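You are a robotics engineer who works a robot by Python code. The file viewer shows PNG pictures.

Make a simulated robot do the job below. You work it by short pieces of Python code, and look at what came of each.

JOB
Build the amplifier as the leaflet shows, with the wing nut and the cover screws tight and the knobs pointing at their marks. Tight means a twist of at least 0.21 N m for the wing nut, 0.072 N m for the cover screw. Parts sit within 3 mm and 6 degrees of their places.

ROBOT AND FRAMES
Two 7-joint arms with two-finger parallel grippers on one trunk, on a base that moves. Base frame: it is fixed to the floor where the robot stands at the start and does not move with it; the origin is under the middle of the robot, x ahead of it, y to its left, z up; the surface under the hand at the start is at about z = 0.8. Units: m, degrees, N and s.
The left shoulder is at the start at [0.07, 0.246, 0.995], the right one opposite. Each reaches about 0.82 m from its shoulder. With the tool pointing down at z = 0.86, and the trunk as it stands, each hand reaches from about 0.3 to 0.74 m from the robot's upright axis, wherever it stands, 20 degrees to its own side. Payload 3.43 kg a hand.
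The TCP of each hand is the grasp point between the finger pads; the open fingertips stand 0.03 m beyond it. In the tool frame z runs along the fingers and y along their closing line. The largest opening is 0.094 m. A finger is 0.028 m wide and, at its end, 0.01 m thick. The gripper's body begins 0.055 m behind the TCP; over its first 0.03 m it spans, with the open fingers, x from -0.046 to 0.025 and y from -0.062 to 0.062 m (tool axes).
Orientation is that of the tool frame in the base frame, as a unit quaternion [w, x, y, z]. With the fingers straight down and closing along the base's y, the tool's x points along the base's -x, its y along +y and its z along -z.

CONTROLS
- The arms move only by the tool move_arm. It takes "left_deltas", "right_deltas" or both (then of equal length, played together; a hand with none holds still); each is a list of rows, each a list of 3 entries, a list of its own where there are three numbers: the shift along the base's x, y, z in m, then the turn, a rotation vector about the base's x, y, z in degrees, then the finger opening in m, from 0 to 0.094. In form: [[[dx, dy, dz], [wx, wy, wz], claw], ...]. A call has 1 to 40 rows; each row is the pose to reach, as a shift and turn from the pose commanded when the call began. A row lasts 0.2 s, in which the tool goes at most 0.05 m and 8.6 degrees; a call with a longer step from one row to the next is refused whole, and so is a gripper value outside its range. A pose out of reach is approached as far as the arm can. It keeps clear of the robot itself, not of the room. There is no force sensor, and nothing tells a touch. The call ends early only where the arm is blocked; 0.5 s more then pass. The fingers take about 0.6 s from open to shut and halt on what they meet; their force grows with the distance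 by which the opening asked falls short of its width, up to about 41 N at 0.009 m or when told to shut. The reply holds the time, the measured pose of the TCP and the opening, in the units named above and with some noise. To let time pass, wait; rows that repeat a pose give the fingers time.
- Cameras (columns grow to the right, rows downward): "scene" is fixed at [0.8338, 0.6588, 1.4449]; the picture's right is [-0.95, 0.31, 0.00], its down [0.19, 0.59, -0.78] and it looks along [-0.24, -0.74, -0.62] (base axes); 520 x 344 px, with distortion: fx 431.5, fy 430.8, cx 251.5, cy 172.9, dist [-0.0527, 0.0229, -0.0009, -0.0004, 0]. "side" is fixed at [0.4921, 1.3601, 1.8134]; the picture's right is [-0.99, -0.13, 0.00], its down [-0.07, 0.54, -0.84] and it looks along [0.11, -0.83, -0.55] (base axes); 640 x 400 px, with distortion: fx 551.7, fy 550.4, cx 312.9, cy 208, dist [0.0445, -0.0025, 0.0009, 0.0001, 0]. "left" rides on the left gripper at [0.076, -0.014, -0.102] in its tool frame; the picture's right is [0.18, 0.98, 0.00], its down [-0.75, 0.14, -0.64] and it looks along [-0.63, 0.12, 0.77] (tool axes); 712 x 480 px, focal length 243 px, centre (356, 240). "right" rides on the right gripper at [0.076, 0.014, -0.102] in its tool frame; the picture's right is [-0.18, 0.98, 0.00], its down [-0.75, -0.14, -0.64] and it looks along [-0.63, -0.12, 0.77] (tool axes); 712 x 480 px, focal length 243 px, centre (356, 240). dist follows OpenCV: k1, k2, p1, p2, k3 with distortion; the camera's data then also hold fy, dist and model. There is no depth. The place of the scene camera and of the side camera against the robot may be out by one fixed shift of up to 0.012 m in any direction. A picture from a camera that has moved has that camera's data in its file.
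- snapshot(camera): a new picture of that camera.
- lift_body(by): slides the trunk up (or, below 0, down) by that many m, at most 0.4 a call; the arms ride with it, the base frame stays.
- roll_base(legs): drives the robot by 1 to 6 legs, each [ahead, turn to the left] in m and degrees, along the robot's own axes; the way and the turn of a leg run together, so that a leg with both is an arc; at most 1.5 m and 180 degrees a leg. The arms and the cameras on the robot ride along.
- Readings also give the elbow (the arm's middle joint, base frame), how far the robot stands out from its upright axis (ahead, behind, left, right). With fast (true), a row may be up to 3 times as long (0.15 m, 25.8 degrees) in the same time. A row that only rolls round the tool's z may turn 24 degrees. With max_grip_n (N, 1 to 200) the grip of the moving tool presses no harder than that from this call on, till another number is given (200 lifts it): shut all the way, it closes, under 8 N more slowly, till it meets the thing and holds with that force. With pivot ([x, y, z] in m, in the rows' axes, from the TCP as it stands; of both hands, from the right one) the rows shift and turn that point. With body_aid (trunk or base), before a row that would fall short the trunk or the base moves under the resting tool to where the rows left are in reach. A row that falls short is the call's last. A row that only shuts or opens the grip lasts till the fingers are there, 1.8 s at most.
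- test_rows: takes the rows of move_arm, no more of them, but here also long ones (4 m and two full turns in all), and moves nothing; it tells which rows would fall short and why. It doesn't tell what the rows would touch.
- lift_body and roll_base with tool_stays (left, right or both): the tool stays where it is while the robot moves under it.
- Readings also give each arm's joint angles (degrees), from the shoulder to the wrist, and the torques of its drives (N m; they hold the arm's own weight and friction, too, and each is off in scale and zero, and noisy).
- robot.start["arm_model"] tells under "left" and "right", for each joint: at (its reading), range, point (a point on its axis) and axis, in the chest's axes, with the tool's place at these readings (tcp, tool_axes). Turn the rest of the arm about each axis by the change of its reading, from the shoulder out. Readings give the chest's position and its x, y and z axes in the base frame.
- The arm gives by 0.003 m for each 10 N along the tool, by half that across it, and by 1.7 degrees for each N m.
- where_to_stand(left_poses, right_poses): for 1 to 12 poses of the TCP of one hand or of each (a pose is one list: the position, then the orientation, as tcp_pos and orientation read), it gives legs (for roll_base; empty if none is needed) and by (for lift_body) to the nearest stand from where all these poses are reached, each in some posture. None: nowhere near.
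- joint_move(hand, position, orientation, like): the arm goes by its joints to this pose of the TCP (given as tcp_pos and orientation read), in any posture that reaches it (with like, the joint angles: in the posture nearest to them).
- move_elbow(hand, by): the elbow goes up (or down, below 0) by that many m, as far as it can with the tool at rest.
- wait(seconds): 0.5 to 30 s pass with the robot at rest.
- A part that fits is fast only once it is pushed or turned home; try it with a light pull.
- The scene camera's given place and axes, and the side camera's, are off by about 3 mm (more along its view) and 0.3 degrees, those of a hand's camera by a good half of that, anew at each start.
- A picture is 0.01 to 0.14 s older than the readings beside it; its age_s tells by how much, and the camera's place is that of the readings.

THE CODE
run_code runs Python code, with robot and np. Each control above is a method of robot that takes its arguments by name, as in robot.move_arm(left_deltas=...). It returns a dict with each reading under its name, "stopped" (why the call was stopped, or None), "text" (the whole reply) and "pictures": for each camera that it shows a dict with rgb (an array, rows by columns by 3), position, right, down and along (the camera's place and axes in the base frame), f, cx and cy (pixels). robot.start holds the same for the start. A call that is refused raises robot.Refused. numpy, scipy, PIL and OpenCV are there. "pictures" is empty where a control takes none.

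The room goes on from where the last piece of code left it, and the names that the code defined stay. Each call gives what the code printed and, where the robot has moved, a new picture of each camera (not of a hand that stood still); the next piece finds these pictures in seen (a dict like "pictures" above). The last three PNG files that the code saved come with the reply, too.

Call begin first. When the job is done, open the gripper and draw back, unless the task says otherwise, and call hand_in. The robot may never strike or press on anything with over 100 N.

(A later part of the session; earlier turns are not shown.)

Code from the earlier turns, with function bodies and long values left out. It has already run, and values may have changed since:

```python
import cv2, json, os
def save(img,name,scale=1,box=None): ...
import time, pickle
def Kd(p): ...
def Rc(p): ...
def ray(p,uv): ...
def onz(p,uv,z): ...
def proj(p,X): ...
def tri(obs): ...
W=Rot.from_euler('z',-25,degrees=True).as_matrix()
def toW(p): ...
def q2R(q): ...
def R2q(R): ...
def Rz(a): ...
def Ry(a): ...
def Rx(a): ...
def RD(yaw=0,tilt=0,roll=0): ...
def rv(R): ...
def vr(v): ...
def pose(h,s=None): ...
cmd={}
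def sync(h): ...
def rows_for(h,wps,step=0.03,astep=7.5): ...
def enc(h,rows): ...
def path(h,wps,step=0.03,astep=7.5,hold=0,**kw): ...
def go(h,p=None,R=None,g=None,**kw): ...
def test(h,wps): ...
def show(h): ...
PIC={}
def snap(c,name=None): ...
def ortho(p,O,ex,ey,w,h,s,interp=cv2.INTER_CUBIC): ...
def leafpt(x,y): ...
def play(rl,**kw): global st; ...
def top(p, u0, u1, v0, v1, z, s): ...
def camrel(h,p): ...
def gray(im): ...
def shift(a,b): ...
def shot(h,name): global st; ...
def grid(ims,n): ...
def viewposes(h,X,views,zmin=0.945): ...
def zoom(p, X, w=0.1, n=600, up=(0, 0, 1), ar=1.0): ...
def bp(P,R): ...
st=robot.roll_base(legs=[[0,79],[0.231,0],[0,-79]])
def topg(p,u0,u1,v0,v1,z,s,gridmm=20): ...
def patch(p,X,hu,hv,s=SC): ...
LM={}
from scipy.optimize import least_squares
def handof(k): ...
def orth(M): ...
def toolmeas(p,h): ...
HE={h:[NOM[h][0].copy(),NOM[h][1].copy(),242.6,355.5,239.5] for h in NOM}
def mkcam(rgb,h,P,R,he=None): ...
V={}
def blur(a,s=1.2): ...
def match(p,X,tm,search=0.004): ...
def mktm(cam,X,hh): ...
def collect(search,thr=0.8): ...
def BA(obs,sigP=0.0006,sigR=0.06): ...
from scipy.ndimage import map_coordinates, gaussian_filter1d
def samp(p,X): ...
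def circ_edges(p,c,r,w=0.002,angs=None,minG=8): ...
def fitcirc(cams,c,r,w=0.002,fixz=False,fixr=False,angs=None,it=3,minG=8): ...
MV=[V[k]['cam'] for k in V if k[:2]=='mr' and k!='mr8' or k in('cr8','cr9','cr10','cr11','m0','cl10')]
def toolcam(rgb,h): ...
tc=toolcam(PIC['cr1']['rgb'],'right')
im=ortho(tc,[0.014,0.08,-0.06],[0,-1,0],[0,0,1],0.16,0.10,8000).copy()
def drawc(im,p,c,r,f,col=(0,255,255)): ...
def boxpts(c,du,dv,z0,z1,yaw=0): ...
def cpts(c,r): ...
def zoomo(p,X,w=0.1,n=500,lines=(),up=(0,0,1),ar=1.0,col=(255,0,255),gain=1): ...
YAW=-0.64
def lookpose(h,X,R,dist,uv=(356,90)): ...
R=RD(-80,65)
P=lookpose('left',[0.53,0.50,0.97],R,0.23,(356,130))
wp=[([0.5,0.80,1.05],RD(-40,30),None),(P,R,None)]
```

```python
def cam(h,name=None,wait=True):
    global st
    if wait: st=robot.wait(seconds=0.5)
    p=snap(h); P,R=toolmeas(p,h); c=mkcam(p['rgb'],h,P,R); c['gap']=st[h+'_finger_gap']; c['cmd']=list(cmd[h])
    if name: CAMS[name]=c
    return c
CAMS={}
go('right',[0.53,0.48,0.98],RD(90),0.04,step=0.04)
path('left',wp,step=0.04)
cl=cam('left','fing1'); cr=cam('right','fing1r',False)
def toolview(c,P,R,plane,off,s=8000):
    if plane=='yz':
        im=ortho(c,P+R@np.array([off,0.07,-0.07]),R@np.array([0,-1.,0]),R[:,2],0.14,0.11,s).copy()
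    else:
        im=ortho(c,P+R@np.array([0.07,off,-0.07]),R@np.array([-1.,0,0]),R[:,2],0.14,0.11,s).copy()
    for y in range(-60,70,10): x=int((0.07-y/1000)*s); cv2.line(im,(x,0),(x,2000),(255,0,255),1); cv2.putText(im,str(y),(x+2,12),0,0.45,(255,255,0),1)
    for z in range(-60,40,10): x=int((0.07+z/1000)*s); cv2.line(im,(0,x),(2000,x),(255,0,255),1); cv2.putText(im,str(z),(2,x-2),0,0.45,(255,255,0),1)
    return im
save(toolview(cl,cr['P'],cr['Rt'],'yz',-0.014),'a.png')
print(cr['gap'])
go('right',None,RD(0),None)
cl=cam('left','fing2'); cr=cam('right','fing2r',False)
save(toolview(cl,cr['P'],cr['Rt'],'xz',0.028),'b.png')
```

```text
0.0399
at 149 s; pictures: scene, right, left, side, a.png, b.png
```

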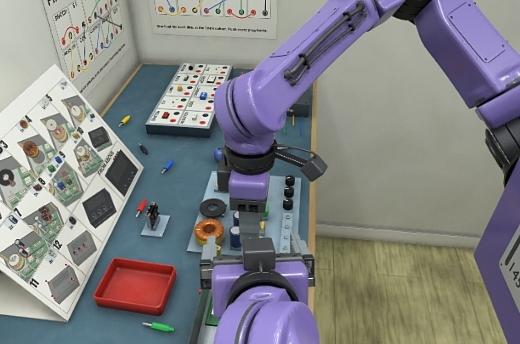

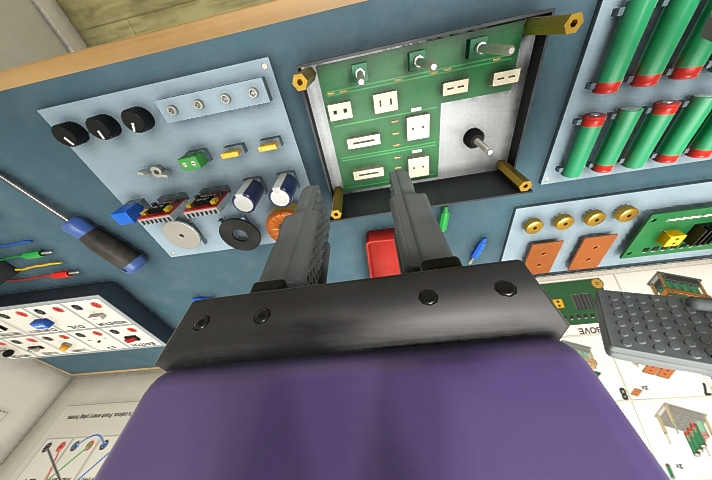

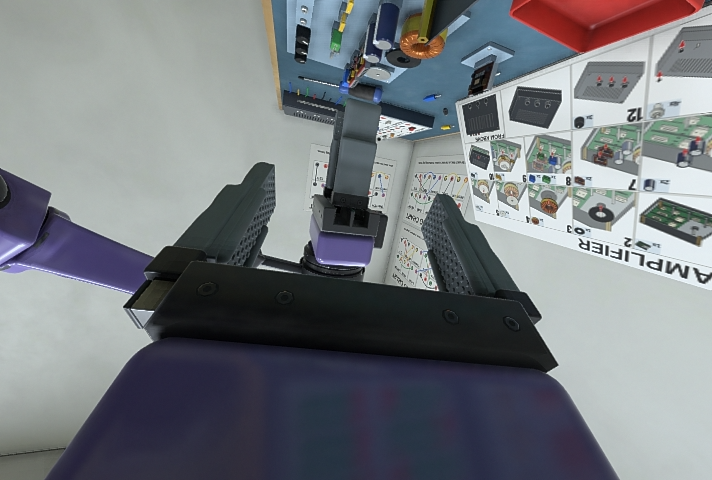

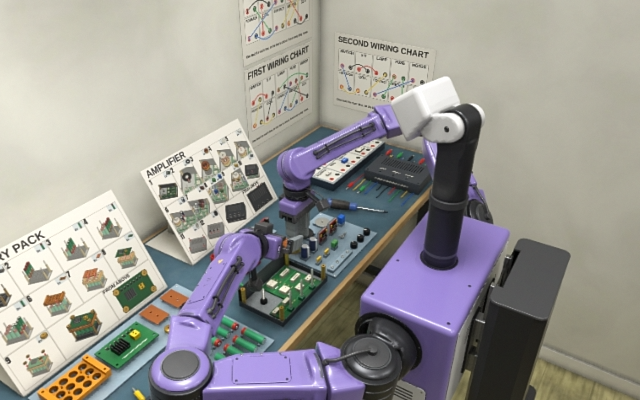

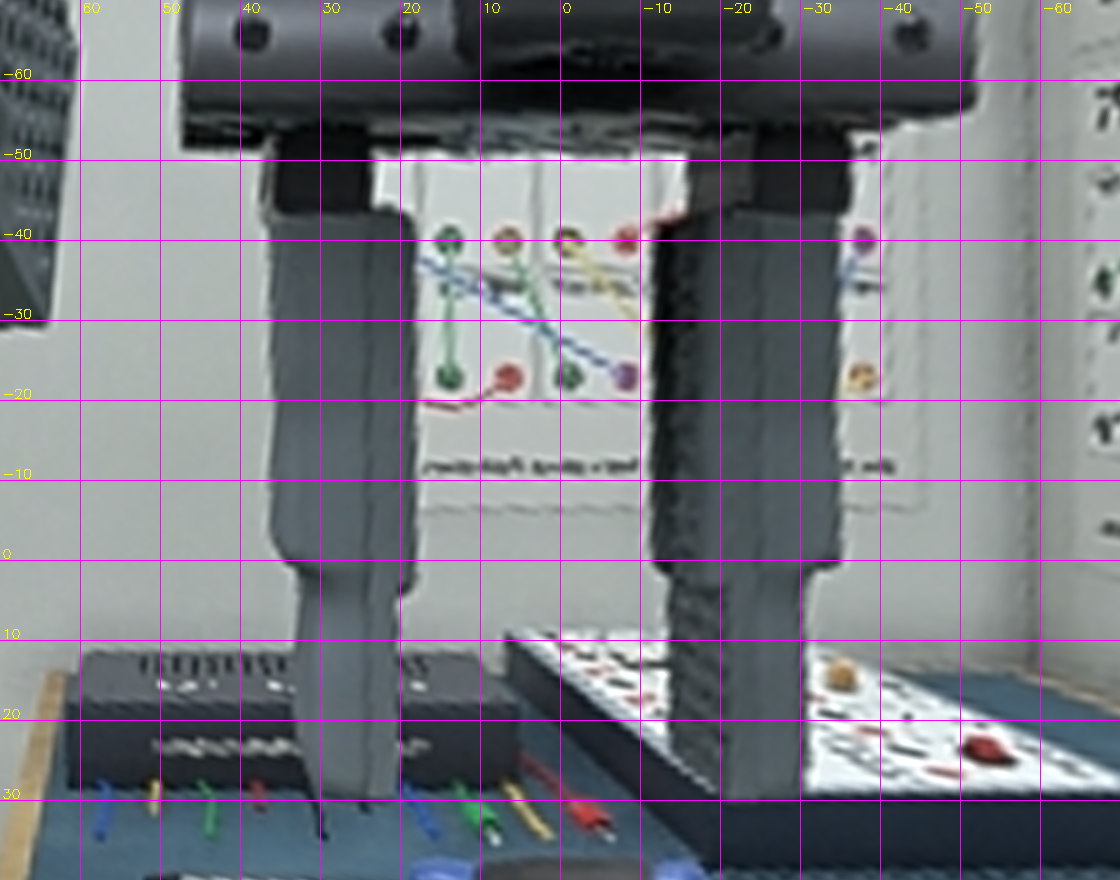

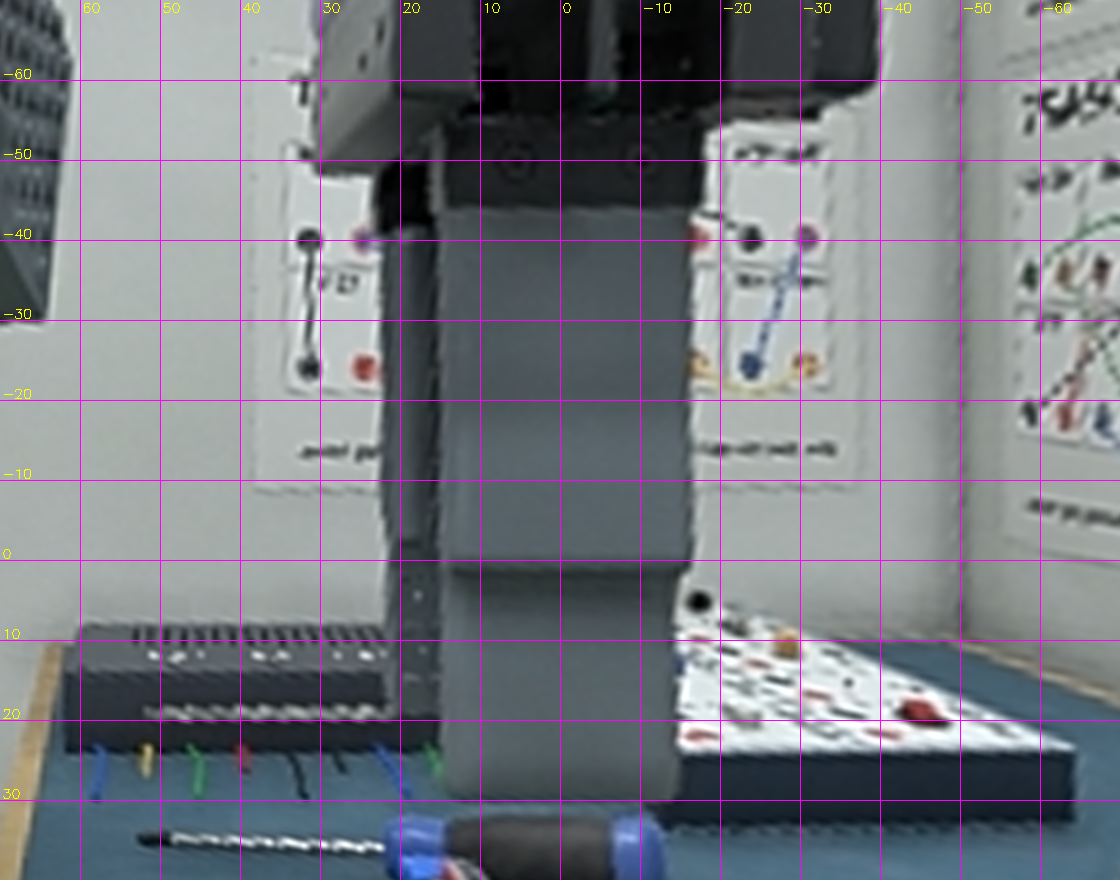

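```python
go('right',None,RD(80),0.0,hold=3)
cl=cam('left','fing3'); cr=cam('right','fing3r',False); print(cr['gap'])
save(toolview(cl,cr['P'],cr['Rt'],'yz',-0.014),'a.png')
go('right',None,RD(80),0.008,hold=3)
cl=cam('left','fing4'); cr=cam('right','fing4r',False); print(cr['gap'])
save(toolview(cl,cr['P'],cr['Rt'],'yz',-0.014),'b.png')
```

```text
0.0
0.0083
at 155 s; pictures: scene, right, side, a.png, b.png
```

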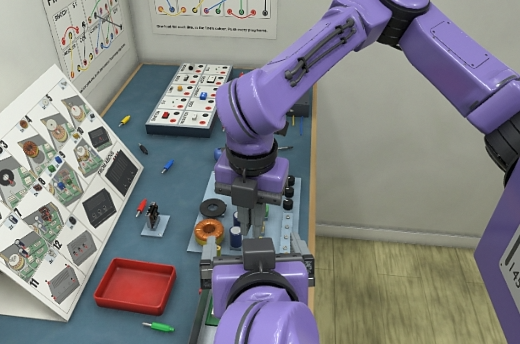

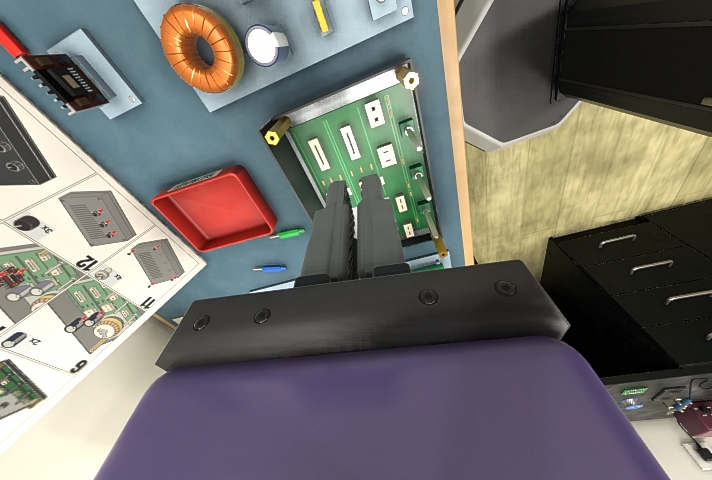

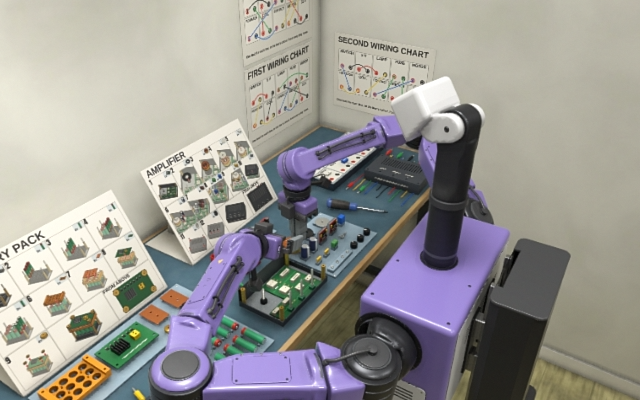

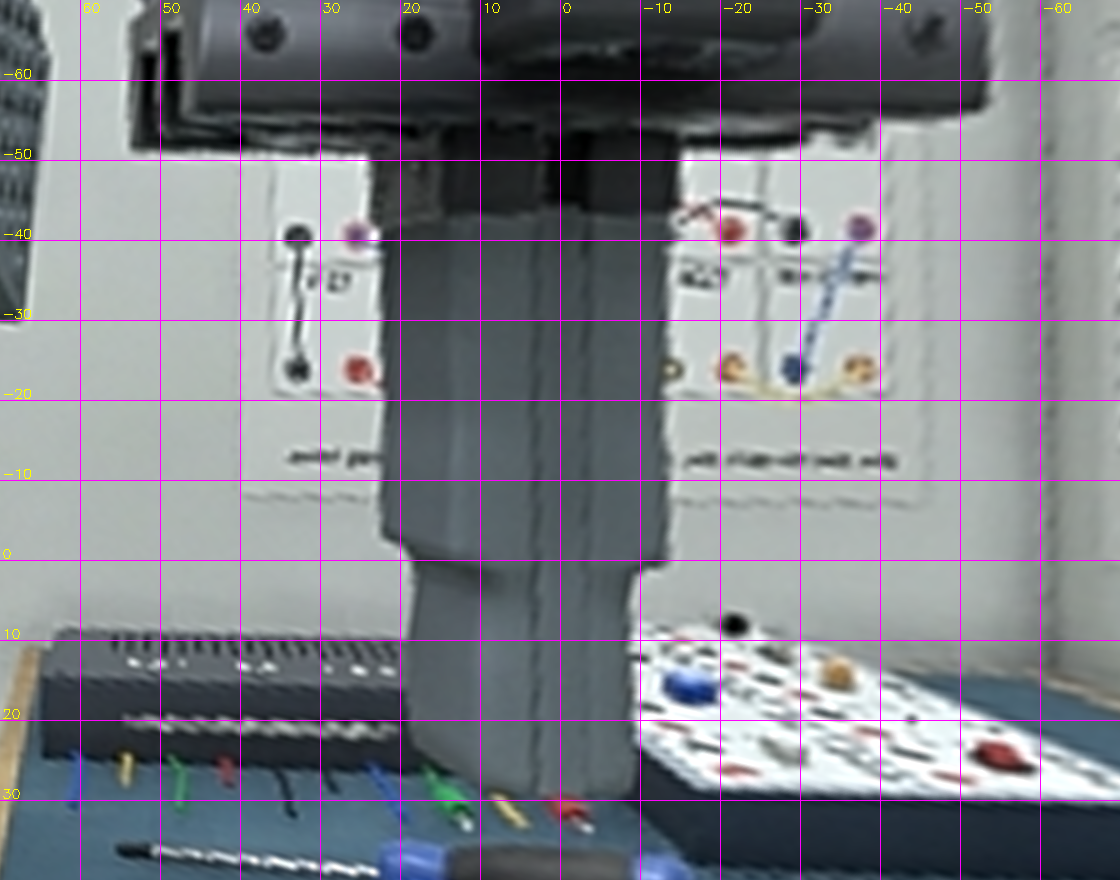

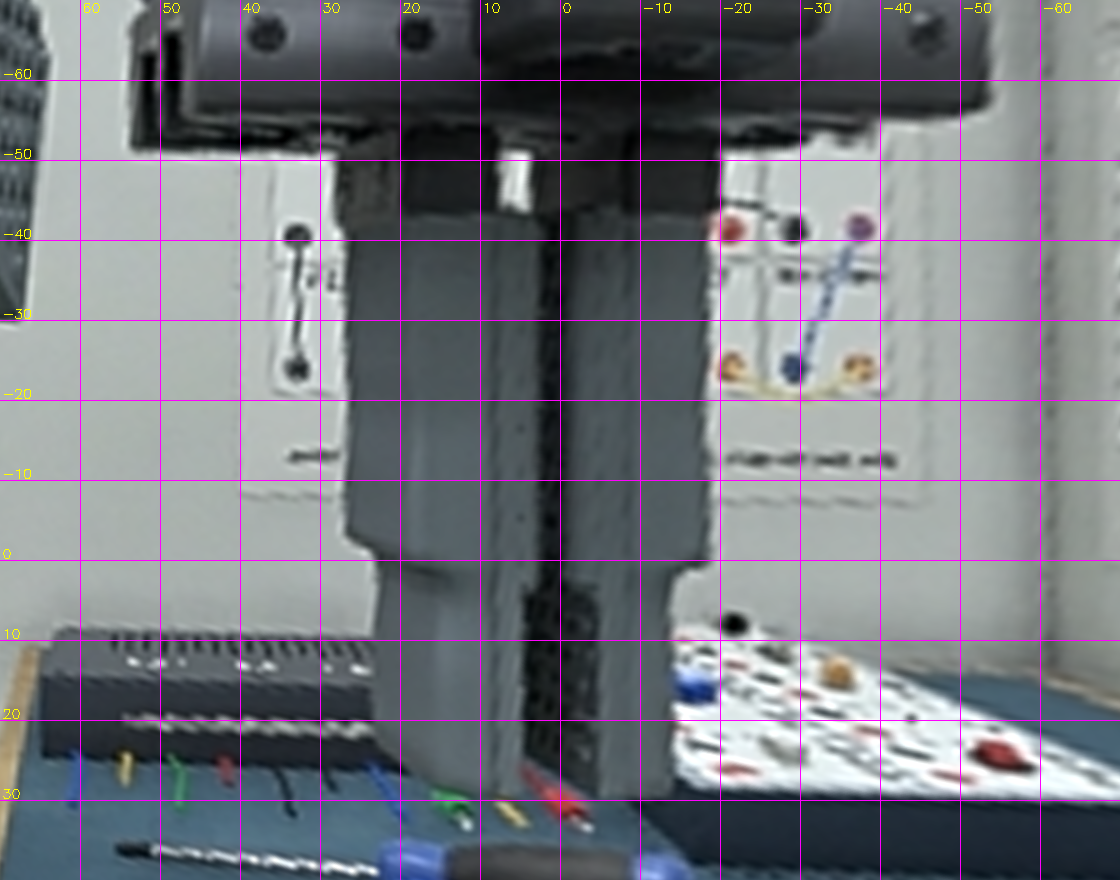

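```python
movable={'sc1','sc2','sc3','sc4','k1','k2','k3','wn','ter','fu1','fu2','cap2','rel','pad','mod1'}
# automatic extra landmarks
def addauto(refs,box,zs,views,nmax=150,excl=(),minn=5,pref='a'):
    added=0
    for ref in refs:
        g=cv2.cvtColor(ref['rgb'],cv2.COLOR_RGB2GRAY); m=np.zeros_like(g); m[8:235,8:-8]=255
        C=cv2.goodFeaturesToTrack(g,nmax,0.02,8,mask=m,blockSize=5)[:,0]
        for uv in C:
            X=onz(ref,uv,0.81)
            if not(box[0]<X[0]<box[1] and box[2]<X[1]<box[3]): continue
            best=None
            for z in zs:
                X=onz(ref,uv,z); tm=patch(ref,X,0.005,0.005,1500).astype('f4'); tm-=tm.mean((0,1)); tm/=np.linalg.norm(tm)+1e-6
                sc=[]
                for c in views:
                    if c is ref: continue
                    q=proj(c,X)[0]
                    if not(8<q[0]<704 and 8<q[1]<300): continue
                    a=patch(c,X,0.005,0.005,1500).astype('f4'); a-=a.mean((0,1)); sc.append((a*tm).sum()/(np.linalg.norm(a)+1e-6))
                sc=np.array(sc); s=np.clip(sc-0.75,0,1).sum()
                if best is None or s>best[0]: best=(s,X,(sc>0.87).sum())
            s,X,n=best
            if n<minn or any(np.linalg.norm(X[:2]-np.array(e[:2]))<e[2] for e in excl) or any(np.linalg.norm(X-l['X'])<0.007 for l in LM.values()): continue
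            LM['%s%d'%(pref,len(LM))]=dict(X=X,tm=mktm(ref,X,(0.005,0.005)),h=(0.005,0.005)); added+=1
    return added
excl=[(0.6346,0.2954,0.035),(0.6197,0.2152,0.031),(0.6275,0.372,0.037),(0.5313,0.2437,0.025),(0.571,0.3466,0.018),(0.5716,0.3886,0.018),(0.571,0.294,0.028),(0.57,0.236,0.028),(0.57,0.184,0.02),(0.5246,0.301,0.018),(0.5257,0.387,0.016),(0.5254,0.345,0.016)]+[(*LM[k]['X'][:2],0.017) for k in('k1','k2','k3')]+[(*LM[k]['X'][:2],0.01) for k in('sc1','sc2','sc3','sc4')]
t0=time.time()
allv=[V[k]['cam'] for k in V]
print(addauto([V[k]['cam'] for k in('cr0','cr5','cr9','cl9')],(0.41,0.72,0.12,0.86),np.arange(0.801,0.83,0.0015),allv,excl=excl),time.time()-t0)
OFF=set()
def locate(c,search=0.003,thr=0.8,verbose=True,names=None):
    h=c['hand']; ob=[]
    for n,l in LM.items():
        if n in OFF or (names and n not in names): continue
        Y,s=match(c,l['X'],l['tm'],search)
        if s>thr: ob.append((l['X'],proj(c,Y)[0],n))
    if len(ob)<3:
        if verbose: print('locate: few',len(ob))
        c['n']=0
        return c
    X=np.array([o[0] for o in ob]); uv=np.array([o[1] for o in ob])
    def mk(x): return mkcam(c['rgb'],h,c['P']+x[:3]/1000,vr(x[3:]*0.1)@c['Rt'])
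    def f(x):
        e=(proj(mk(x),X)-uv); f.e=e; e=e/0.3; nrm=np.linalg.norm(e,axis=1,keepdims=True); e=e*np.sqrt(2*np.log1p(nrm**2/2)/(nrm**2+1e-12))
        return np.concatenate([e.ravel(),x/np.array([.5,.5,.5,.5,.5,.5])])
    r=least_squares(f,np.zeros(6)); f(r.x); o=dict(c); o.update(mk(r.x)); e=np.linalg.norm(f.e,axis=1); o['n']=int((e<0.7).sum())
    o['sd']=np.sqrt(np.diag(np.linalg.inv(r.jac.T@r.jac)))[:3]
    if verbose: print('locate n',o['n'],'/',len(ob),'med',round(np.median(e),2),'corr',np.round(r.x,2),'sd',np.round(o['sd'],2))
    return o
for k in('fing2r','fing3r','fing4r'): locate(CAMS[k])
im=top(V['cr8']['cam'],0.41,0.72,0.12,0.86,0.81,2000).copy()
for n,l in LM.items(): cv2.circle(im,(int((0.86-l['X'][1])*2000),int((0.72-l['X'][0])*2000)),5,(255,0,255),1)
save(im,'a.png')
```

```text
83 100.90074944496155
locate n 89 / 100 med 0.23 corr [ 0.07  0.92 -0.03  1.    0.05 -0.16] sd [0.11 0.08 0.09]
locate n 53 / 55 med 0.25 corr [-0.37 -0.05 -0.26 -0.27  0.24  0.2 ] sd [0.14 0.14 0.17]
locate n 47 / 49 med 0.25 corr [-0.36 -0.1  -0.2  -0.18  0.18  0.23] sd [0.14 0.15 0.2 ]
at 155 s; pictures: a.png
```

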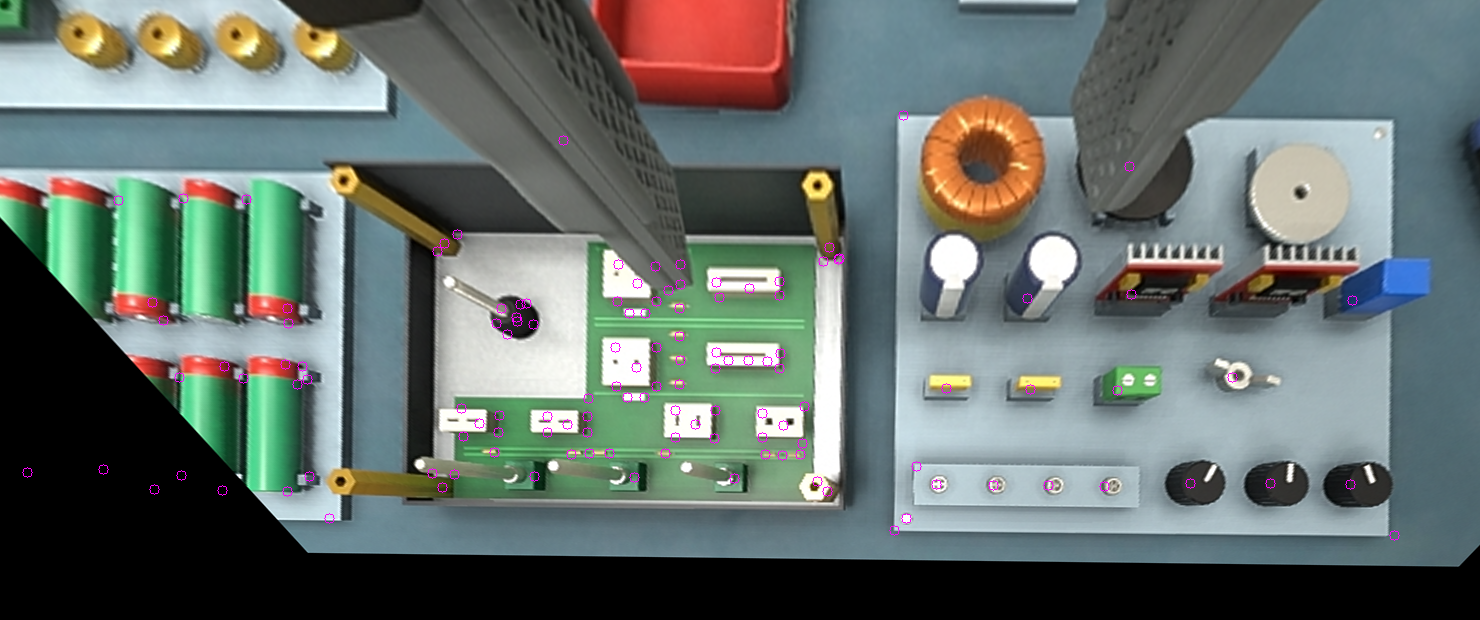

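```python
CV=[V[k]['cam'] for k in V if k[:2]=='cl' or k in('cr0','cr1','cr2','cr3','cr4','cr5','cr6','cr7','cr8','c0')]
print('base',fitcirc(CV,[0.561,0.6015,0.810],0.0098))
print('top',fitcirc(CV,[0.561,0.6015,0.853],0.0026,w=0.0012))
for k in('pRL','pRR','pFL','pFR'): print(k,fitcirc(CV,LM[k]['X'],0.0019,w=0.001))
for k in('sh1','sh2','sh3'): print(k,fitcirc(CV,LM[k]['X'],0.0026,w=0.001))
B=np.array([0.5612,0.6016,0])
L=cpts(B+[0,0,0.807],0.01)+cpts(B+[0,0,0.853],0.003)+boxpts([0.5363,0.542],0.14,0.21,0.802,0.862,YAW)
save(grid([zoomo(V[k]['cam'],[0.56,0.60,0.825],0.14,750,L,ar=0.8) for k in('cl1','cl10','cr1','cr8')],2),'a.png')
```

```text
base (array([561.14, 601.84, 807.88,   9.82]), 738, 1187)
top (array([560.86, 601.72, 853.33,   2.12]), 959, 1215)
pRL (array([598.37, 637.39, 862.27,   1.86]), 1005, 1165)
pRR (array([596.2 , 445.38, 862.36,   1.92]), 852, 922)
pFL (array([476.34, 638.75, 862.17,   1.92]), 964, 999)
pFR (array([474.21, 446.71, 862.4 ,   1.99]), 689, 720)
sh1 (array([481.82, 592.66, 878.85,   1.84]), 1177, 1260)
sh2 (array([481.26, 542.65, 878.97,   1.82]), 1144, 1257)
sh3 (array([480.7 , 492.64, 879.01,   1.82]), 882, 957)
at 155 s; pictures: a.png
```

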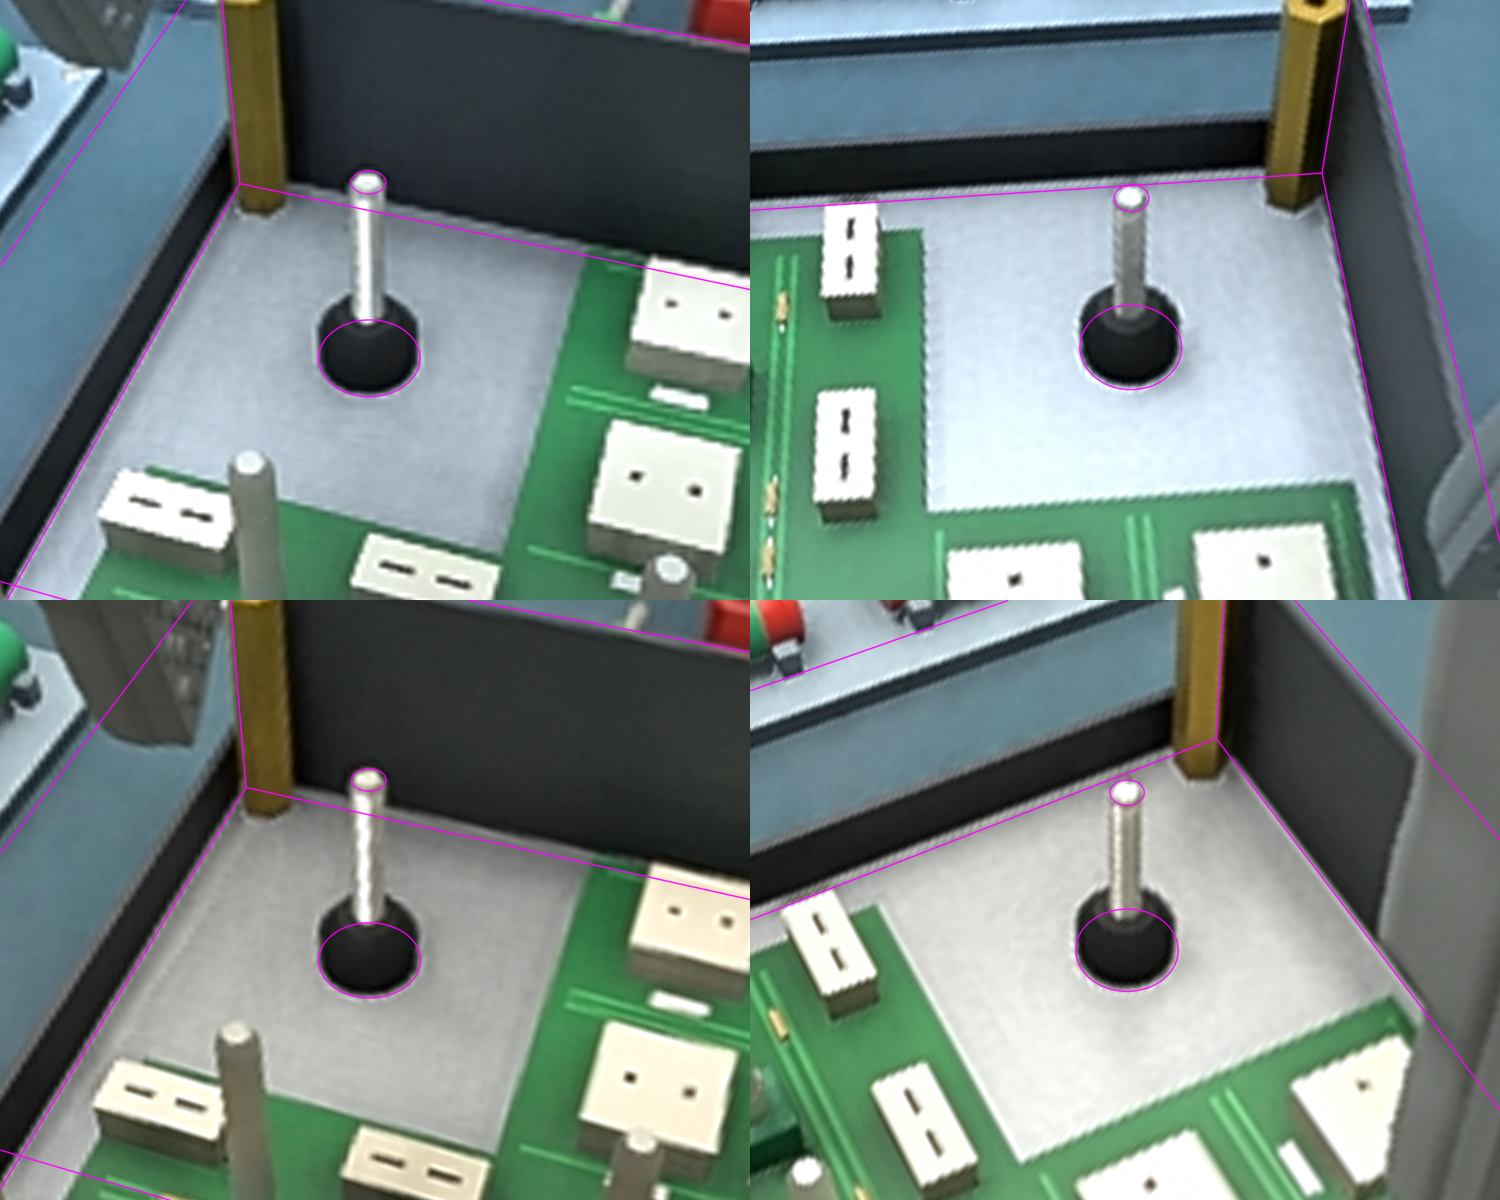

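```python
CH0=np.array([0.53628,0.54205,0])
def ch(a,b,z): return CH0+Rz(YAW)@np.array([a,b,0])/1000+[0,0,z/1000]
BOLT=np.array([0.56098,0.60178,0]); print(ch(24,60,0))
R0=RD(YAW)
def here(h,name=None,verbose=True,**kw):
    c=locate(cam(h,name),verbose=verbose,**kw)
    if name: CAMS[name]=c
    return c
def servo(h,P,R=None,tol=0.00025,n=4,g=None,ztol=0.0005,verbose=False,step=0.03):
    P=np.array(P,float); R=cmd[h][1] if R is None else R
    if not go(h,P,R,g,step=step): return None
    for i in range(n):
        c=here(h,verbose=verbose); e=c['P']-P; er=rv(c['Rt']@R.T)
        print('  servo',i,'n',c['n'],'e',np.round(e*1000,2),'er',np.round(er,2))
        cmd[h][0]=c['P'].copy(); cmd[h][1]=c['Rt'].copy()
        if (np.linalg.norm(e[:2])<tol and abs(e[2])<ztol and np.linalg.norm(er)<0.25) or i==n-1: break
        if not go(h,P,R): return None
    return c
R=RD(-70,45); P=lookpose('left',[0.55,0.58,0.83],R,0.29,(356,100)); print(P,P+R@HE['left'][0])
OBS1=(P,R,None)
path('left',[([0.49,0.72,1.03],RD(-75,55),None),OBS1]); show('left')
PAD=np.array([0.6346,0.2954,0.8174])
go('right',[0.60,0.36,0.97],R0,0.07,step=0.04)
c=servo('right',[PAD[0],PAD[1],0.90],R0)
```

```text
[0.5609 0.6018 0.    ]
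[0.5152 0.6866 0.979 ] [0.4599 0.799  0.9974]
left t 156.8 p [0.5141 0.6855 0.9784] err mm [-1.1 -1.2 -0.6] rot err [-0.04 -0.27  0.18] gap 0.0941 q [105.3, 53.5, 77.3, 123.0, -67.5, -46.2, 7.5] tau [9.4, -0.13, 8.33, -1.09, 0.0, 0.86, 0.11]
  servo 0 n 4 e [-2.14 -0.65 -0.32] er [0.22 0.32 0.32]
  servo 1 n 5 e [ 0.82 -0.12 -0.78] er [-0.22 -0.14 -0.25]
  servo 2 n 4 e [0.73 0.75 0.04] er [-0.16 -0.21 -0.27]
  servo 3 n 4 e [ 1.5  -0.35  0.61] er [0.21 0.39 0.24]
at 165 s; pictures: scene, right, left, side
```

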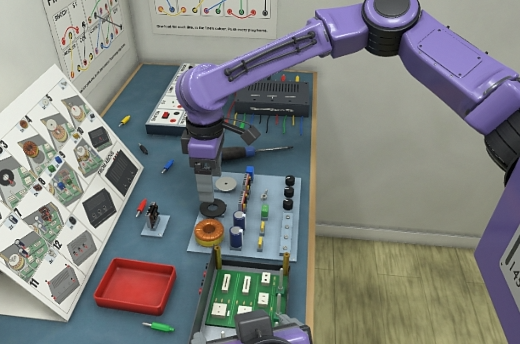

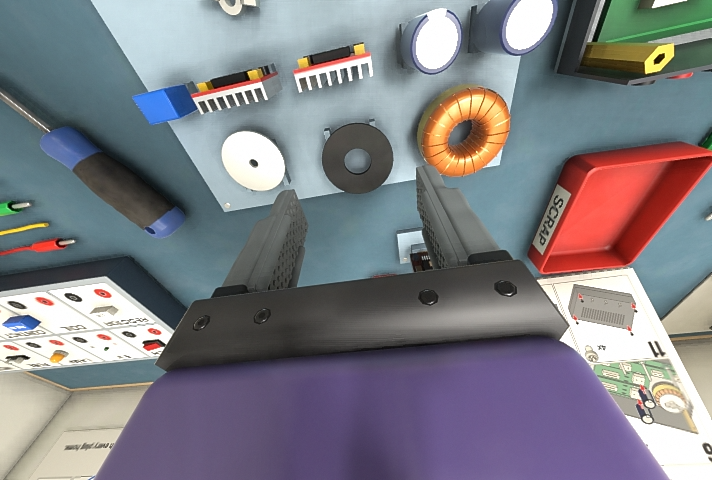

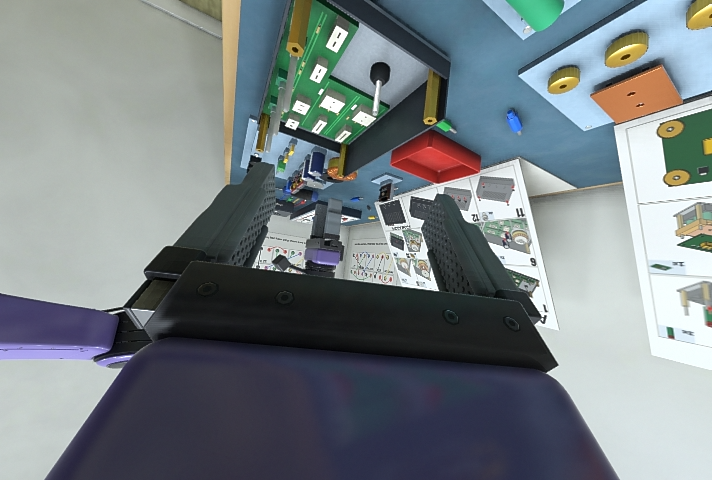

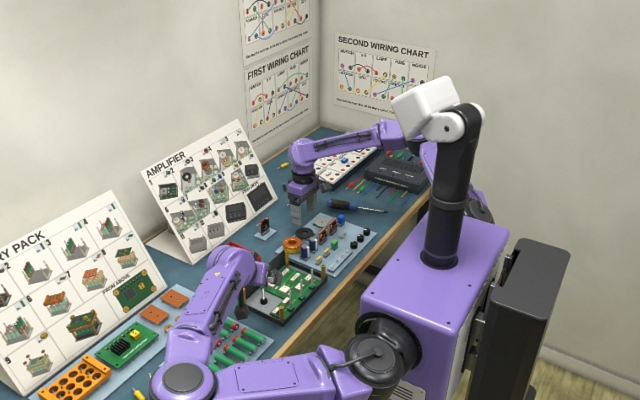

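```python
go('right',[0.60,0.36,0.95],R0,step=0.04)
go('right',[0.545,0.53,0.94],R0,step=0.04)
c=here('right'); cmd['right'][0]=c['P'].copy(); cmd['right'][1]=c['Rt'].copy(); Pb=c['P'].copy(); Rb=c['Rt'].copy()
d=np.zeros(3)
for s in [(0,0,0),(0,0,0),(.5,0,0),(.5,0,0),(.5,0,0),(.5,0,0),(-.5,0,0),(-.5,0,0),(-.5,0,0),(-.5,0,0),(0,.5,0),(0,.5,0),(0,.5,0),(0,.5,0),(0,-.5,0),(0,-.5,0),(0,-.5,0),(0,-.5,0),(0,0,-2),(0,0,-2),(0,0,-5),(0,0,9),(0,0,-9),(0,0,9)]:
    d=d+s; go('right',Pb+d/1000,Rb); c=here('right',verbose=False)
    print(d,'true',np.round((c['P']-Pb)*1000,2),'err',np.round((c['P']-Pb)*1000-d,2),np.round(rv(c['Rt']@Rb.T),2),st['right_joint torques'])
```

```text
locate n 89 / 96 med 0.14 corr [-0.16 -0.13 -0.46  0.24 -0.04 -0.05] sd [0.08 0.07 0.07]
[0. 0. 0.] true [ 0.13 -0.24 -0.02] err [ 0.13 -0.24 -0.02] [ 0.01  0.   -0.  ] [13.13, 0.25, 7.17, -4.7, -0.08, 0.0, -0.06]
[0. 0. 0.] true [ 0.12 -0.24 -0.01] err [ 0.12 -0.24 -0.01] [ 0.01  0.   -0.  ] [12.93, 0.4, 7.03, -4.2, -0.04, -0.01, -0.06]
[0.5 0.  0. ] true [ 1.23 -0.05 -0.21] err [ 0.73 -0.05 -0.21] [-0.01 -0.01 -0.  ] [13.13, -0.33, 7.4, -4.16, -0.08, 0.0, -0.03]
[1. 0. 0.] true [ 1.21 -0.04 -0.18] err [ 0.21 -0.04 -0.18] [-0.01 -0.01  0.  ] [12.76, 0.37, 7.18, -4.44, -0.01, -0.01, 0.01]
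[1.5 0.  0. ] true [2.33 0.03 0.7 ] err [0.83 0.03 0.7 ] [ 0.02 -0.03 -0.01] [13.21, 0.16, 7.57, -4.18, -0.03, 0.01, -0.05]
[2. 0. 0.] true [ 3.54 -0.51  0.55] err [ 1.54 -0.51  0.55] [ 0.02 -0.02 -0.02] [13.29, 0.06, 7.14, -4.36, -0.07, -0.04, -0.03]
[1.5 0.  0. ] true [ 2.68 -0.54  0.47] err [ 1.18 -0.54  0.47] [-0.    0.01 -0.01] [12.92, 0.31, 7.17, -4.47, -0.08, -0.01, -0.04]
[1. 0. 0.] true [1.66 0.34 0.33] err [0.66 0.34 0.33] [ 0.01 -0.01 -0.01] [13.27, 0.17, 7.53, -4.28, -0.04, -0.01, -0.08]
[0.5 0.  0. ] true [1.65 0.35 0.32] err [1.15 0.35 0.32] [ 0.01 -0.01 -0.01] [13.19, 0.4, 7.06, -3.88, -0.03, -0.04, -0.06]
[0. 0. 0.] true [ 0.84 -0.79  0.19] err [ 0.84 -0.79  0.19] [ 0.02 -0.03 -0.01] [13.1, 0.18, 7.15, -4.36, -0.07, -0.07, -0.07]
[0.  0.5 0. ] true [-0.11  0.19  0.12] err [-0.11 -0.31  0.12] [-0.01 -0.02 -0.01] [12.74, 0.06, 7.26, -4.31, 0.01, 0.0, -0.07]
[0. 1. 0.] true [-0.13  0.17  0.08] err [-0.13 -0.83  0.08] [-0.01 -0.03 -0.01] [12.99, 0.52, 7.19, -4.26, 0.0, -0.01, -0.07]
[0.  1.5 0. ] true [-0.16  1.18 -0.09] err [-0.16 -0.32 -0.09] [ 0.01 -0.04 -0.01] [13.05, 0.13, 7.59, -4.39, -0.05, 0.02, -0.03]
[0. 2. 0.] true [-0.17  1.15 -0.06] err [-0.17 -0.85 -0.06] [ 0.01 -0.04 -0.01] [13.27, -0.04, 7.34, -4.28, -0.07, 0.03, -0.05]
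[0.  1.5 0. ] true [ 1.14  1.24 -0.37] err [ 1.14 -0.26 -0.37] [ 0.02 -0.03 -0.01] [13.11, 0.21, 7.12, -4.18, 0.04, 0.02, -0.03]
[0. 1. 0.] true [ 1.11  1.28 -0.34] err [ 1.11  0.28 -0.34] [ 0.01 -0.04 -0.01] [12.98, 0.53, 7.39, -4.29, -0.07, -0.04, -0.02]
[0.  0.5 0. ] true [ 1.12  1.26 -0.34] err [ 1.12  0.76 -0.34] [ 0.01 -0.04 -0.01] [13.05, 0.6, 7.26, -4.42, -0.01, 0.03, -0.06]
[0. 0. 0.] true [ 1.41  0.25 -0.45] err [ 1.41  0.25 -0.45] [ 0.02 -0.02 -0.01] [13.16, 0.14, 7.25, -3.87, -0.04, -0.01, -0.04]
[ 0.  0. -2.] true [ 1.55  0.34 -1.62] err [1.55 0.34 0.38] [-0.   -0.   -0.01] [13.06, -0.11, 7.31, -4.14, -0.03, -0.04, -0.05]
[ 0.  0. -4.] true [ 0.7  -0.78 -3.81] err [ 0.7  -0.78  0.19] [ 0.   -0.04 -0.01] [13.04, 0.62, 7.15, -4.23, -0.05, -0.07, -0.09]
[ 0.  0. -9.] true [ 0.77  0.61 -9.64] err [ 0.77  0.61 -0.64] [ 0.01 -0.03 -0.01] [13.41, 0.25, 7.37, -3.95, -0.05, -0.03, -0.02]
[0. 0. 0.] true [ 0.95 -0.58 -1.67] err [ 0.95 -0.58 -1.67] [ 0.02 -0.05 -0.01] [12.65, 0.0, 7.57, -4.01, -0.06, -0.04, -0.05]
[ 0.  0. -9.] true [  1.15  -0.27 -10.38] err [ 1.15 -0.27 -1.38] [ 0.01  0.01 -0.  ] [13.31, 0.38, 7.26, -4.32, -0.02, -0.02, -0.05]
[0. 0. 0.] true [ 0.35 -1.6  -1.61] err [ 0.35 -1.6  -1.61] [ 0.01 -0.02 -0.01] [13.09, 0.38, 7.16, -4.06, -0.08, -0.01, -0.05]
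at 192 s; pictures: scene, right, side
```

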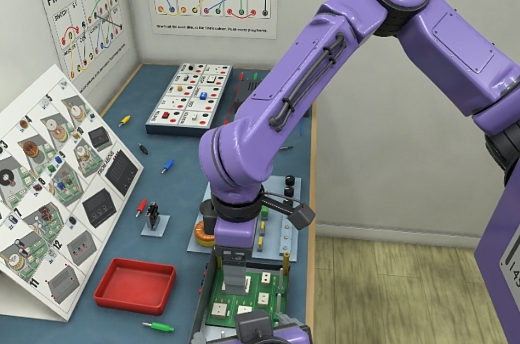

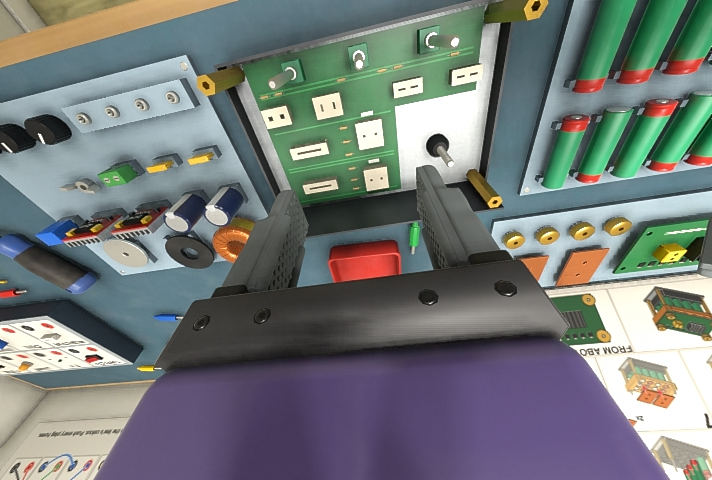

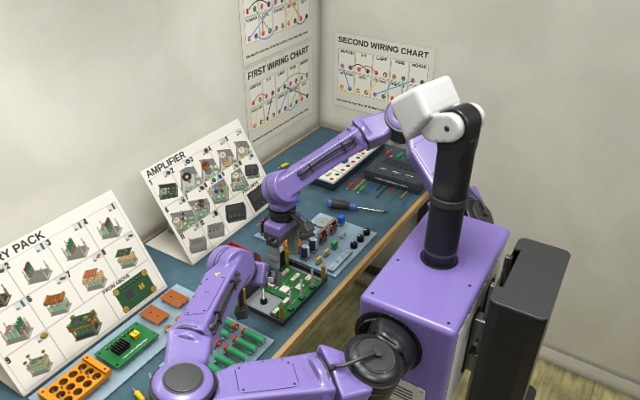

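```python
def trial(d,**kw):
    go('right',Pb+np.array(d)/1000,Rb,**kw); c=here('right',verbose=False)
    return (c['P']-Pb)*1000-np.array(d)
for kw in [dict(),dict(step=0.001),dict(hold=4)]:
    E=[]
    for i in range(5):
        E.append(np.r_[trial((0,0,-8),**kw),trial((0,0,0),**kw)])
    print(kw);print(np.round(E,2)); print(st['chest position'],st['right_joint angles'])
```

```text
{}
[[ 0.54 -0.49 -1.43  0.64 -0.46 -0.47]
 [ 1.68 -0.13  0.61  0.46 -0.23  0.46]
 [ 0.97 -1.04 -0.52  1.37 -0.85 -0.36]
 [ 0.59 -0.9   0.85  0.68 -0.71 -0.11]
 [ 0.83 -0.54 -0.13 -0.17 -0.74 -0.24]]
[0.3235, 0.5548, 1.0934] [130.7, 27.7, 48.3, 103.9, -35.5, -77.7, 79.3]
{'step': 0.001}
[[ 0.46 -0.51 -0.1  -0.43 -0.41 -0.11]
 [ 1.26 -0.38  0.29  1.37 -1.61 -0.7 ]
 [ 0.84 -0.54 -0.72  1.59 -0.23 -0.67]
 [ 1.29 -1.    0.43  0.93 -0.   -0.73]
 [ 1.75 -0.68  0.04  0.05 -0.43 -0.73]]
[0.3235, 0.5547, 1.0932] [130.7, 27.6, 48.3, 103.8, -35.5, -77.7, 79.3]
{'hold': 4}
[[ 0.53 -1.29 -0.39  0.3  -0.48  0.01]
 [ 0.78 -0.45 -0.41  0.86 -0.39 -0.53]
 [ 1.13 -0.3   1.76  1.41  1.35  0.75]
 [ 1.63  1.46  0.83  0.68  1.36  0.01]
 [ 1.46  1.41  1.13  0.78  0.17 -0.02]]
[0.3235, 0.5547, 1.093] [130.3, 27.7, 48.8, 103.6, -35.6, -78.2, 79.6]
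at 244 s; pictures: scene, side
```

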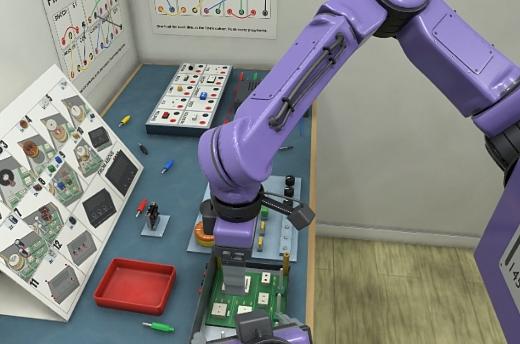

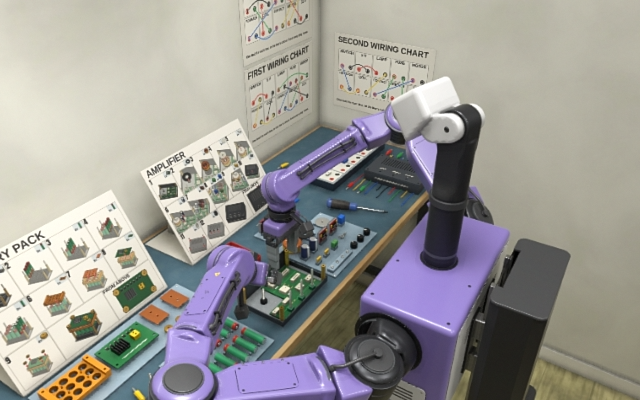

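```python
AM=robot.start['arm_model']
def fk(h,q,s=None):
    s=s or st; m=AM[h]; Rm=np.eye(3); t=np.zeros(3); ax=[];pt=[]
    for i in range(7):
        a=Rm@np.array(m['axis'][i]); a/=np.linalg.norm(a); p=Rm@np.array(m['point'][i])+t; ax.append(a); pt.append(p)
        Q=vr(a*(q[i]-m['at'][i])); Rm=Q@Rm; t=Q@(t-p)+p
    tcp=Rm@np.array(m['tcp'])+t; Rt=Rm@np.array(m['tool_axes']).T
    A=W.T@np.array(s['chest axes']).T; o=W.T@np.array(s['chest position'])
    return A@tcp+o,A@Rt,np.array(ax)@A.T,np.array(pt)@A.T+o
def tau(h,n=3):
    global st
    T=[]
    for i in range(n): st=robot.wait(seconds=0.5); T.append(st[h+'_joint torques'])
    return np.mean(T,0)
TSD=np.array([.2,.25,.17,.2,.05,.04,.035])
def force(h,dt,off=0.035):
    P,R,ax,pt=fk(h,st[h+'_joint angles']); X=P+R[:,2]*off
    J=np.cross(ax,X-pt)
    A=np.c_[J,ax@R[:,2]]/TSD[:,None]
    return -np.linalg.lstsq(A,dt/TSD,rcond=None)[0]   # force on the tool (u,v,z) and twist about tool z
print(fk('right',st['right_joint angles'])[0],pose('right')[0])
t0_=tau('right',4)
for i in range(4): print(force('right',tau('right',2)-t0_))
def bias(h,c,k=1.0):
    cmd[h][0]=cmd[h][0]+k*(c['P']-cmd[h][0]); cmd[h][1]=vr(k*rv(c['Rt']@cmd[h][1].T))@cmd[h][1]
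def servo(h,P,R=None,tol=0.0005,n=4,g=None,ztol=0.0008,step=0.03,quiet=False):
    P=np.array(P,float); R=cmd[h][1] if R is None else R
    if not go(h,P,R,g,step=step): return None
    for i in range(n):
        c=here(h,verbose=False); e=c['P']-P; er=rv(c['Rt']@R.T)
        if not quiet: print('  servo',i,'n',c['n'],'e',np.round(e*1000,2),'er',np.round(er,2))
        bias(h,c,0.5 if np.linalg.norm(e)<0.002 else 0.8)
        if (np.linalg.norm(e[:2])<tol and abs(e[2])<ztol and np.linalg.norm(er)<0.5) or i==n-1: break
        if not go(h,P,R): return None
    return c
cmd['right'][0]=cmd['right'][0]+np.array([0.85,-0.2,0])/1000
go('right',[0.60,0.36,0.95],R0,step=0.04)
c=servo('right',[PAD[0],PAD[1],0.88],R0,g=0.068,n=2)
c=servo('right',[PAD[0],PAD[1],0.8425],R0,n=3,step=0.015)
save(zoomo(c,[PAD[0],PAD[1],0.817],0.12,900,cpts(PAD,0.028)+cpts(PAD,0.0103)),'a.png')
```

```text
[0.5441 0.5322 0.9405] [0.5443 0.5311 0.9409]
[-0.1141  0.0921  0.2677 -0.0244]
[-0.0556 -0.0262  0.1638 -0.0044]
[ 0.1181  0.0738 -0.1082  0.0111]
[ 0.1425  0.1674  0.121  -0.0232]
  servo 0 n 2 e [1.24 1.05 0.61] er [ 0.01 -0.09 -0.17]
  servo 1 n 2 e [ 0.53 -0.1   0.27] er [-0.01 -0.1  -0.17]
  servo 0 n 2 e [-0.1   0.26  0.4 ] er [-0.01 -0.1  -0.29]
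at 256 s; pictures: scene, right, side, a.png
```

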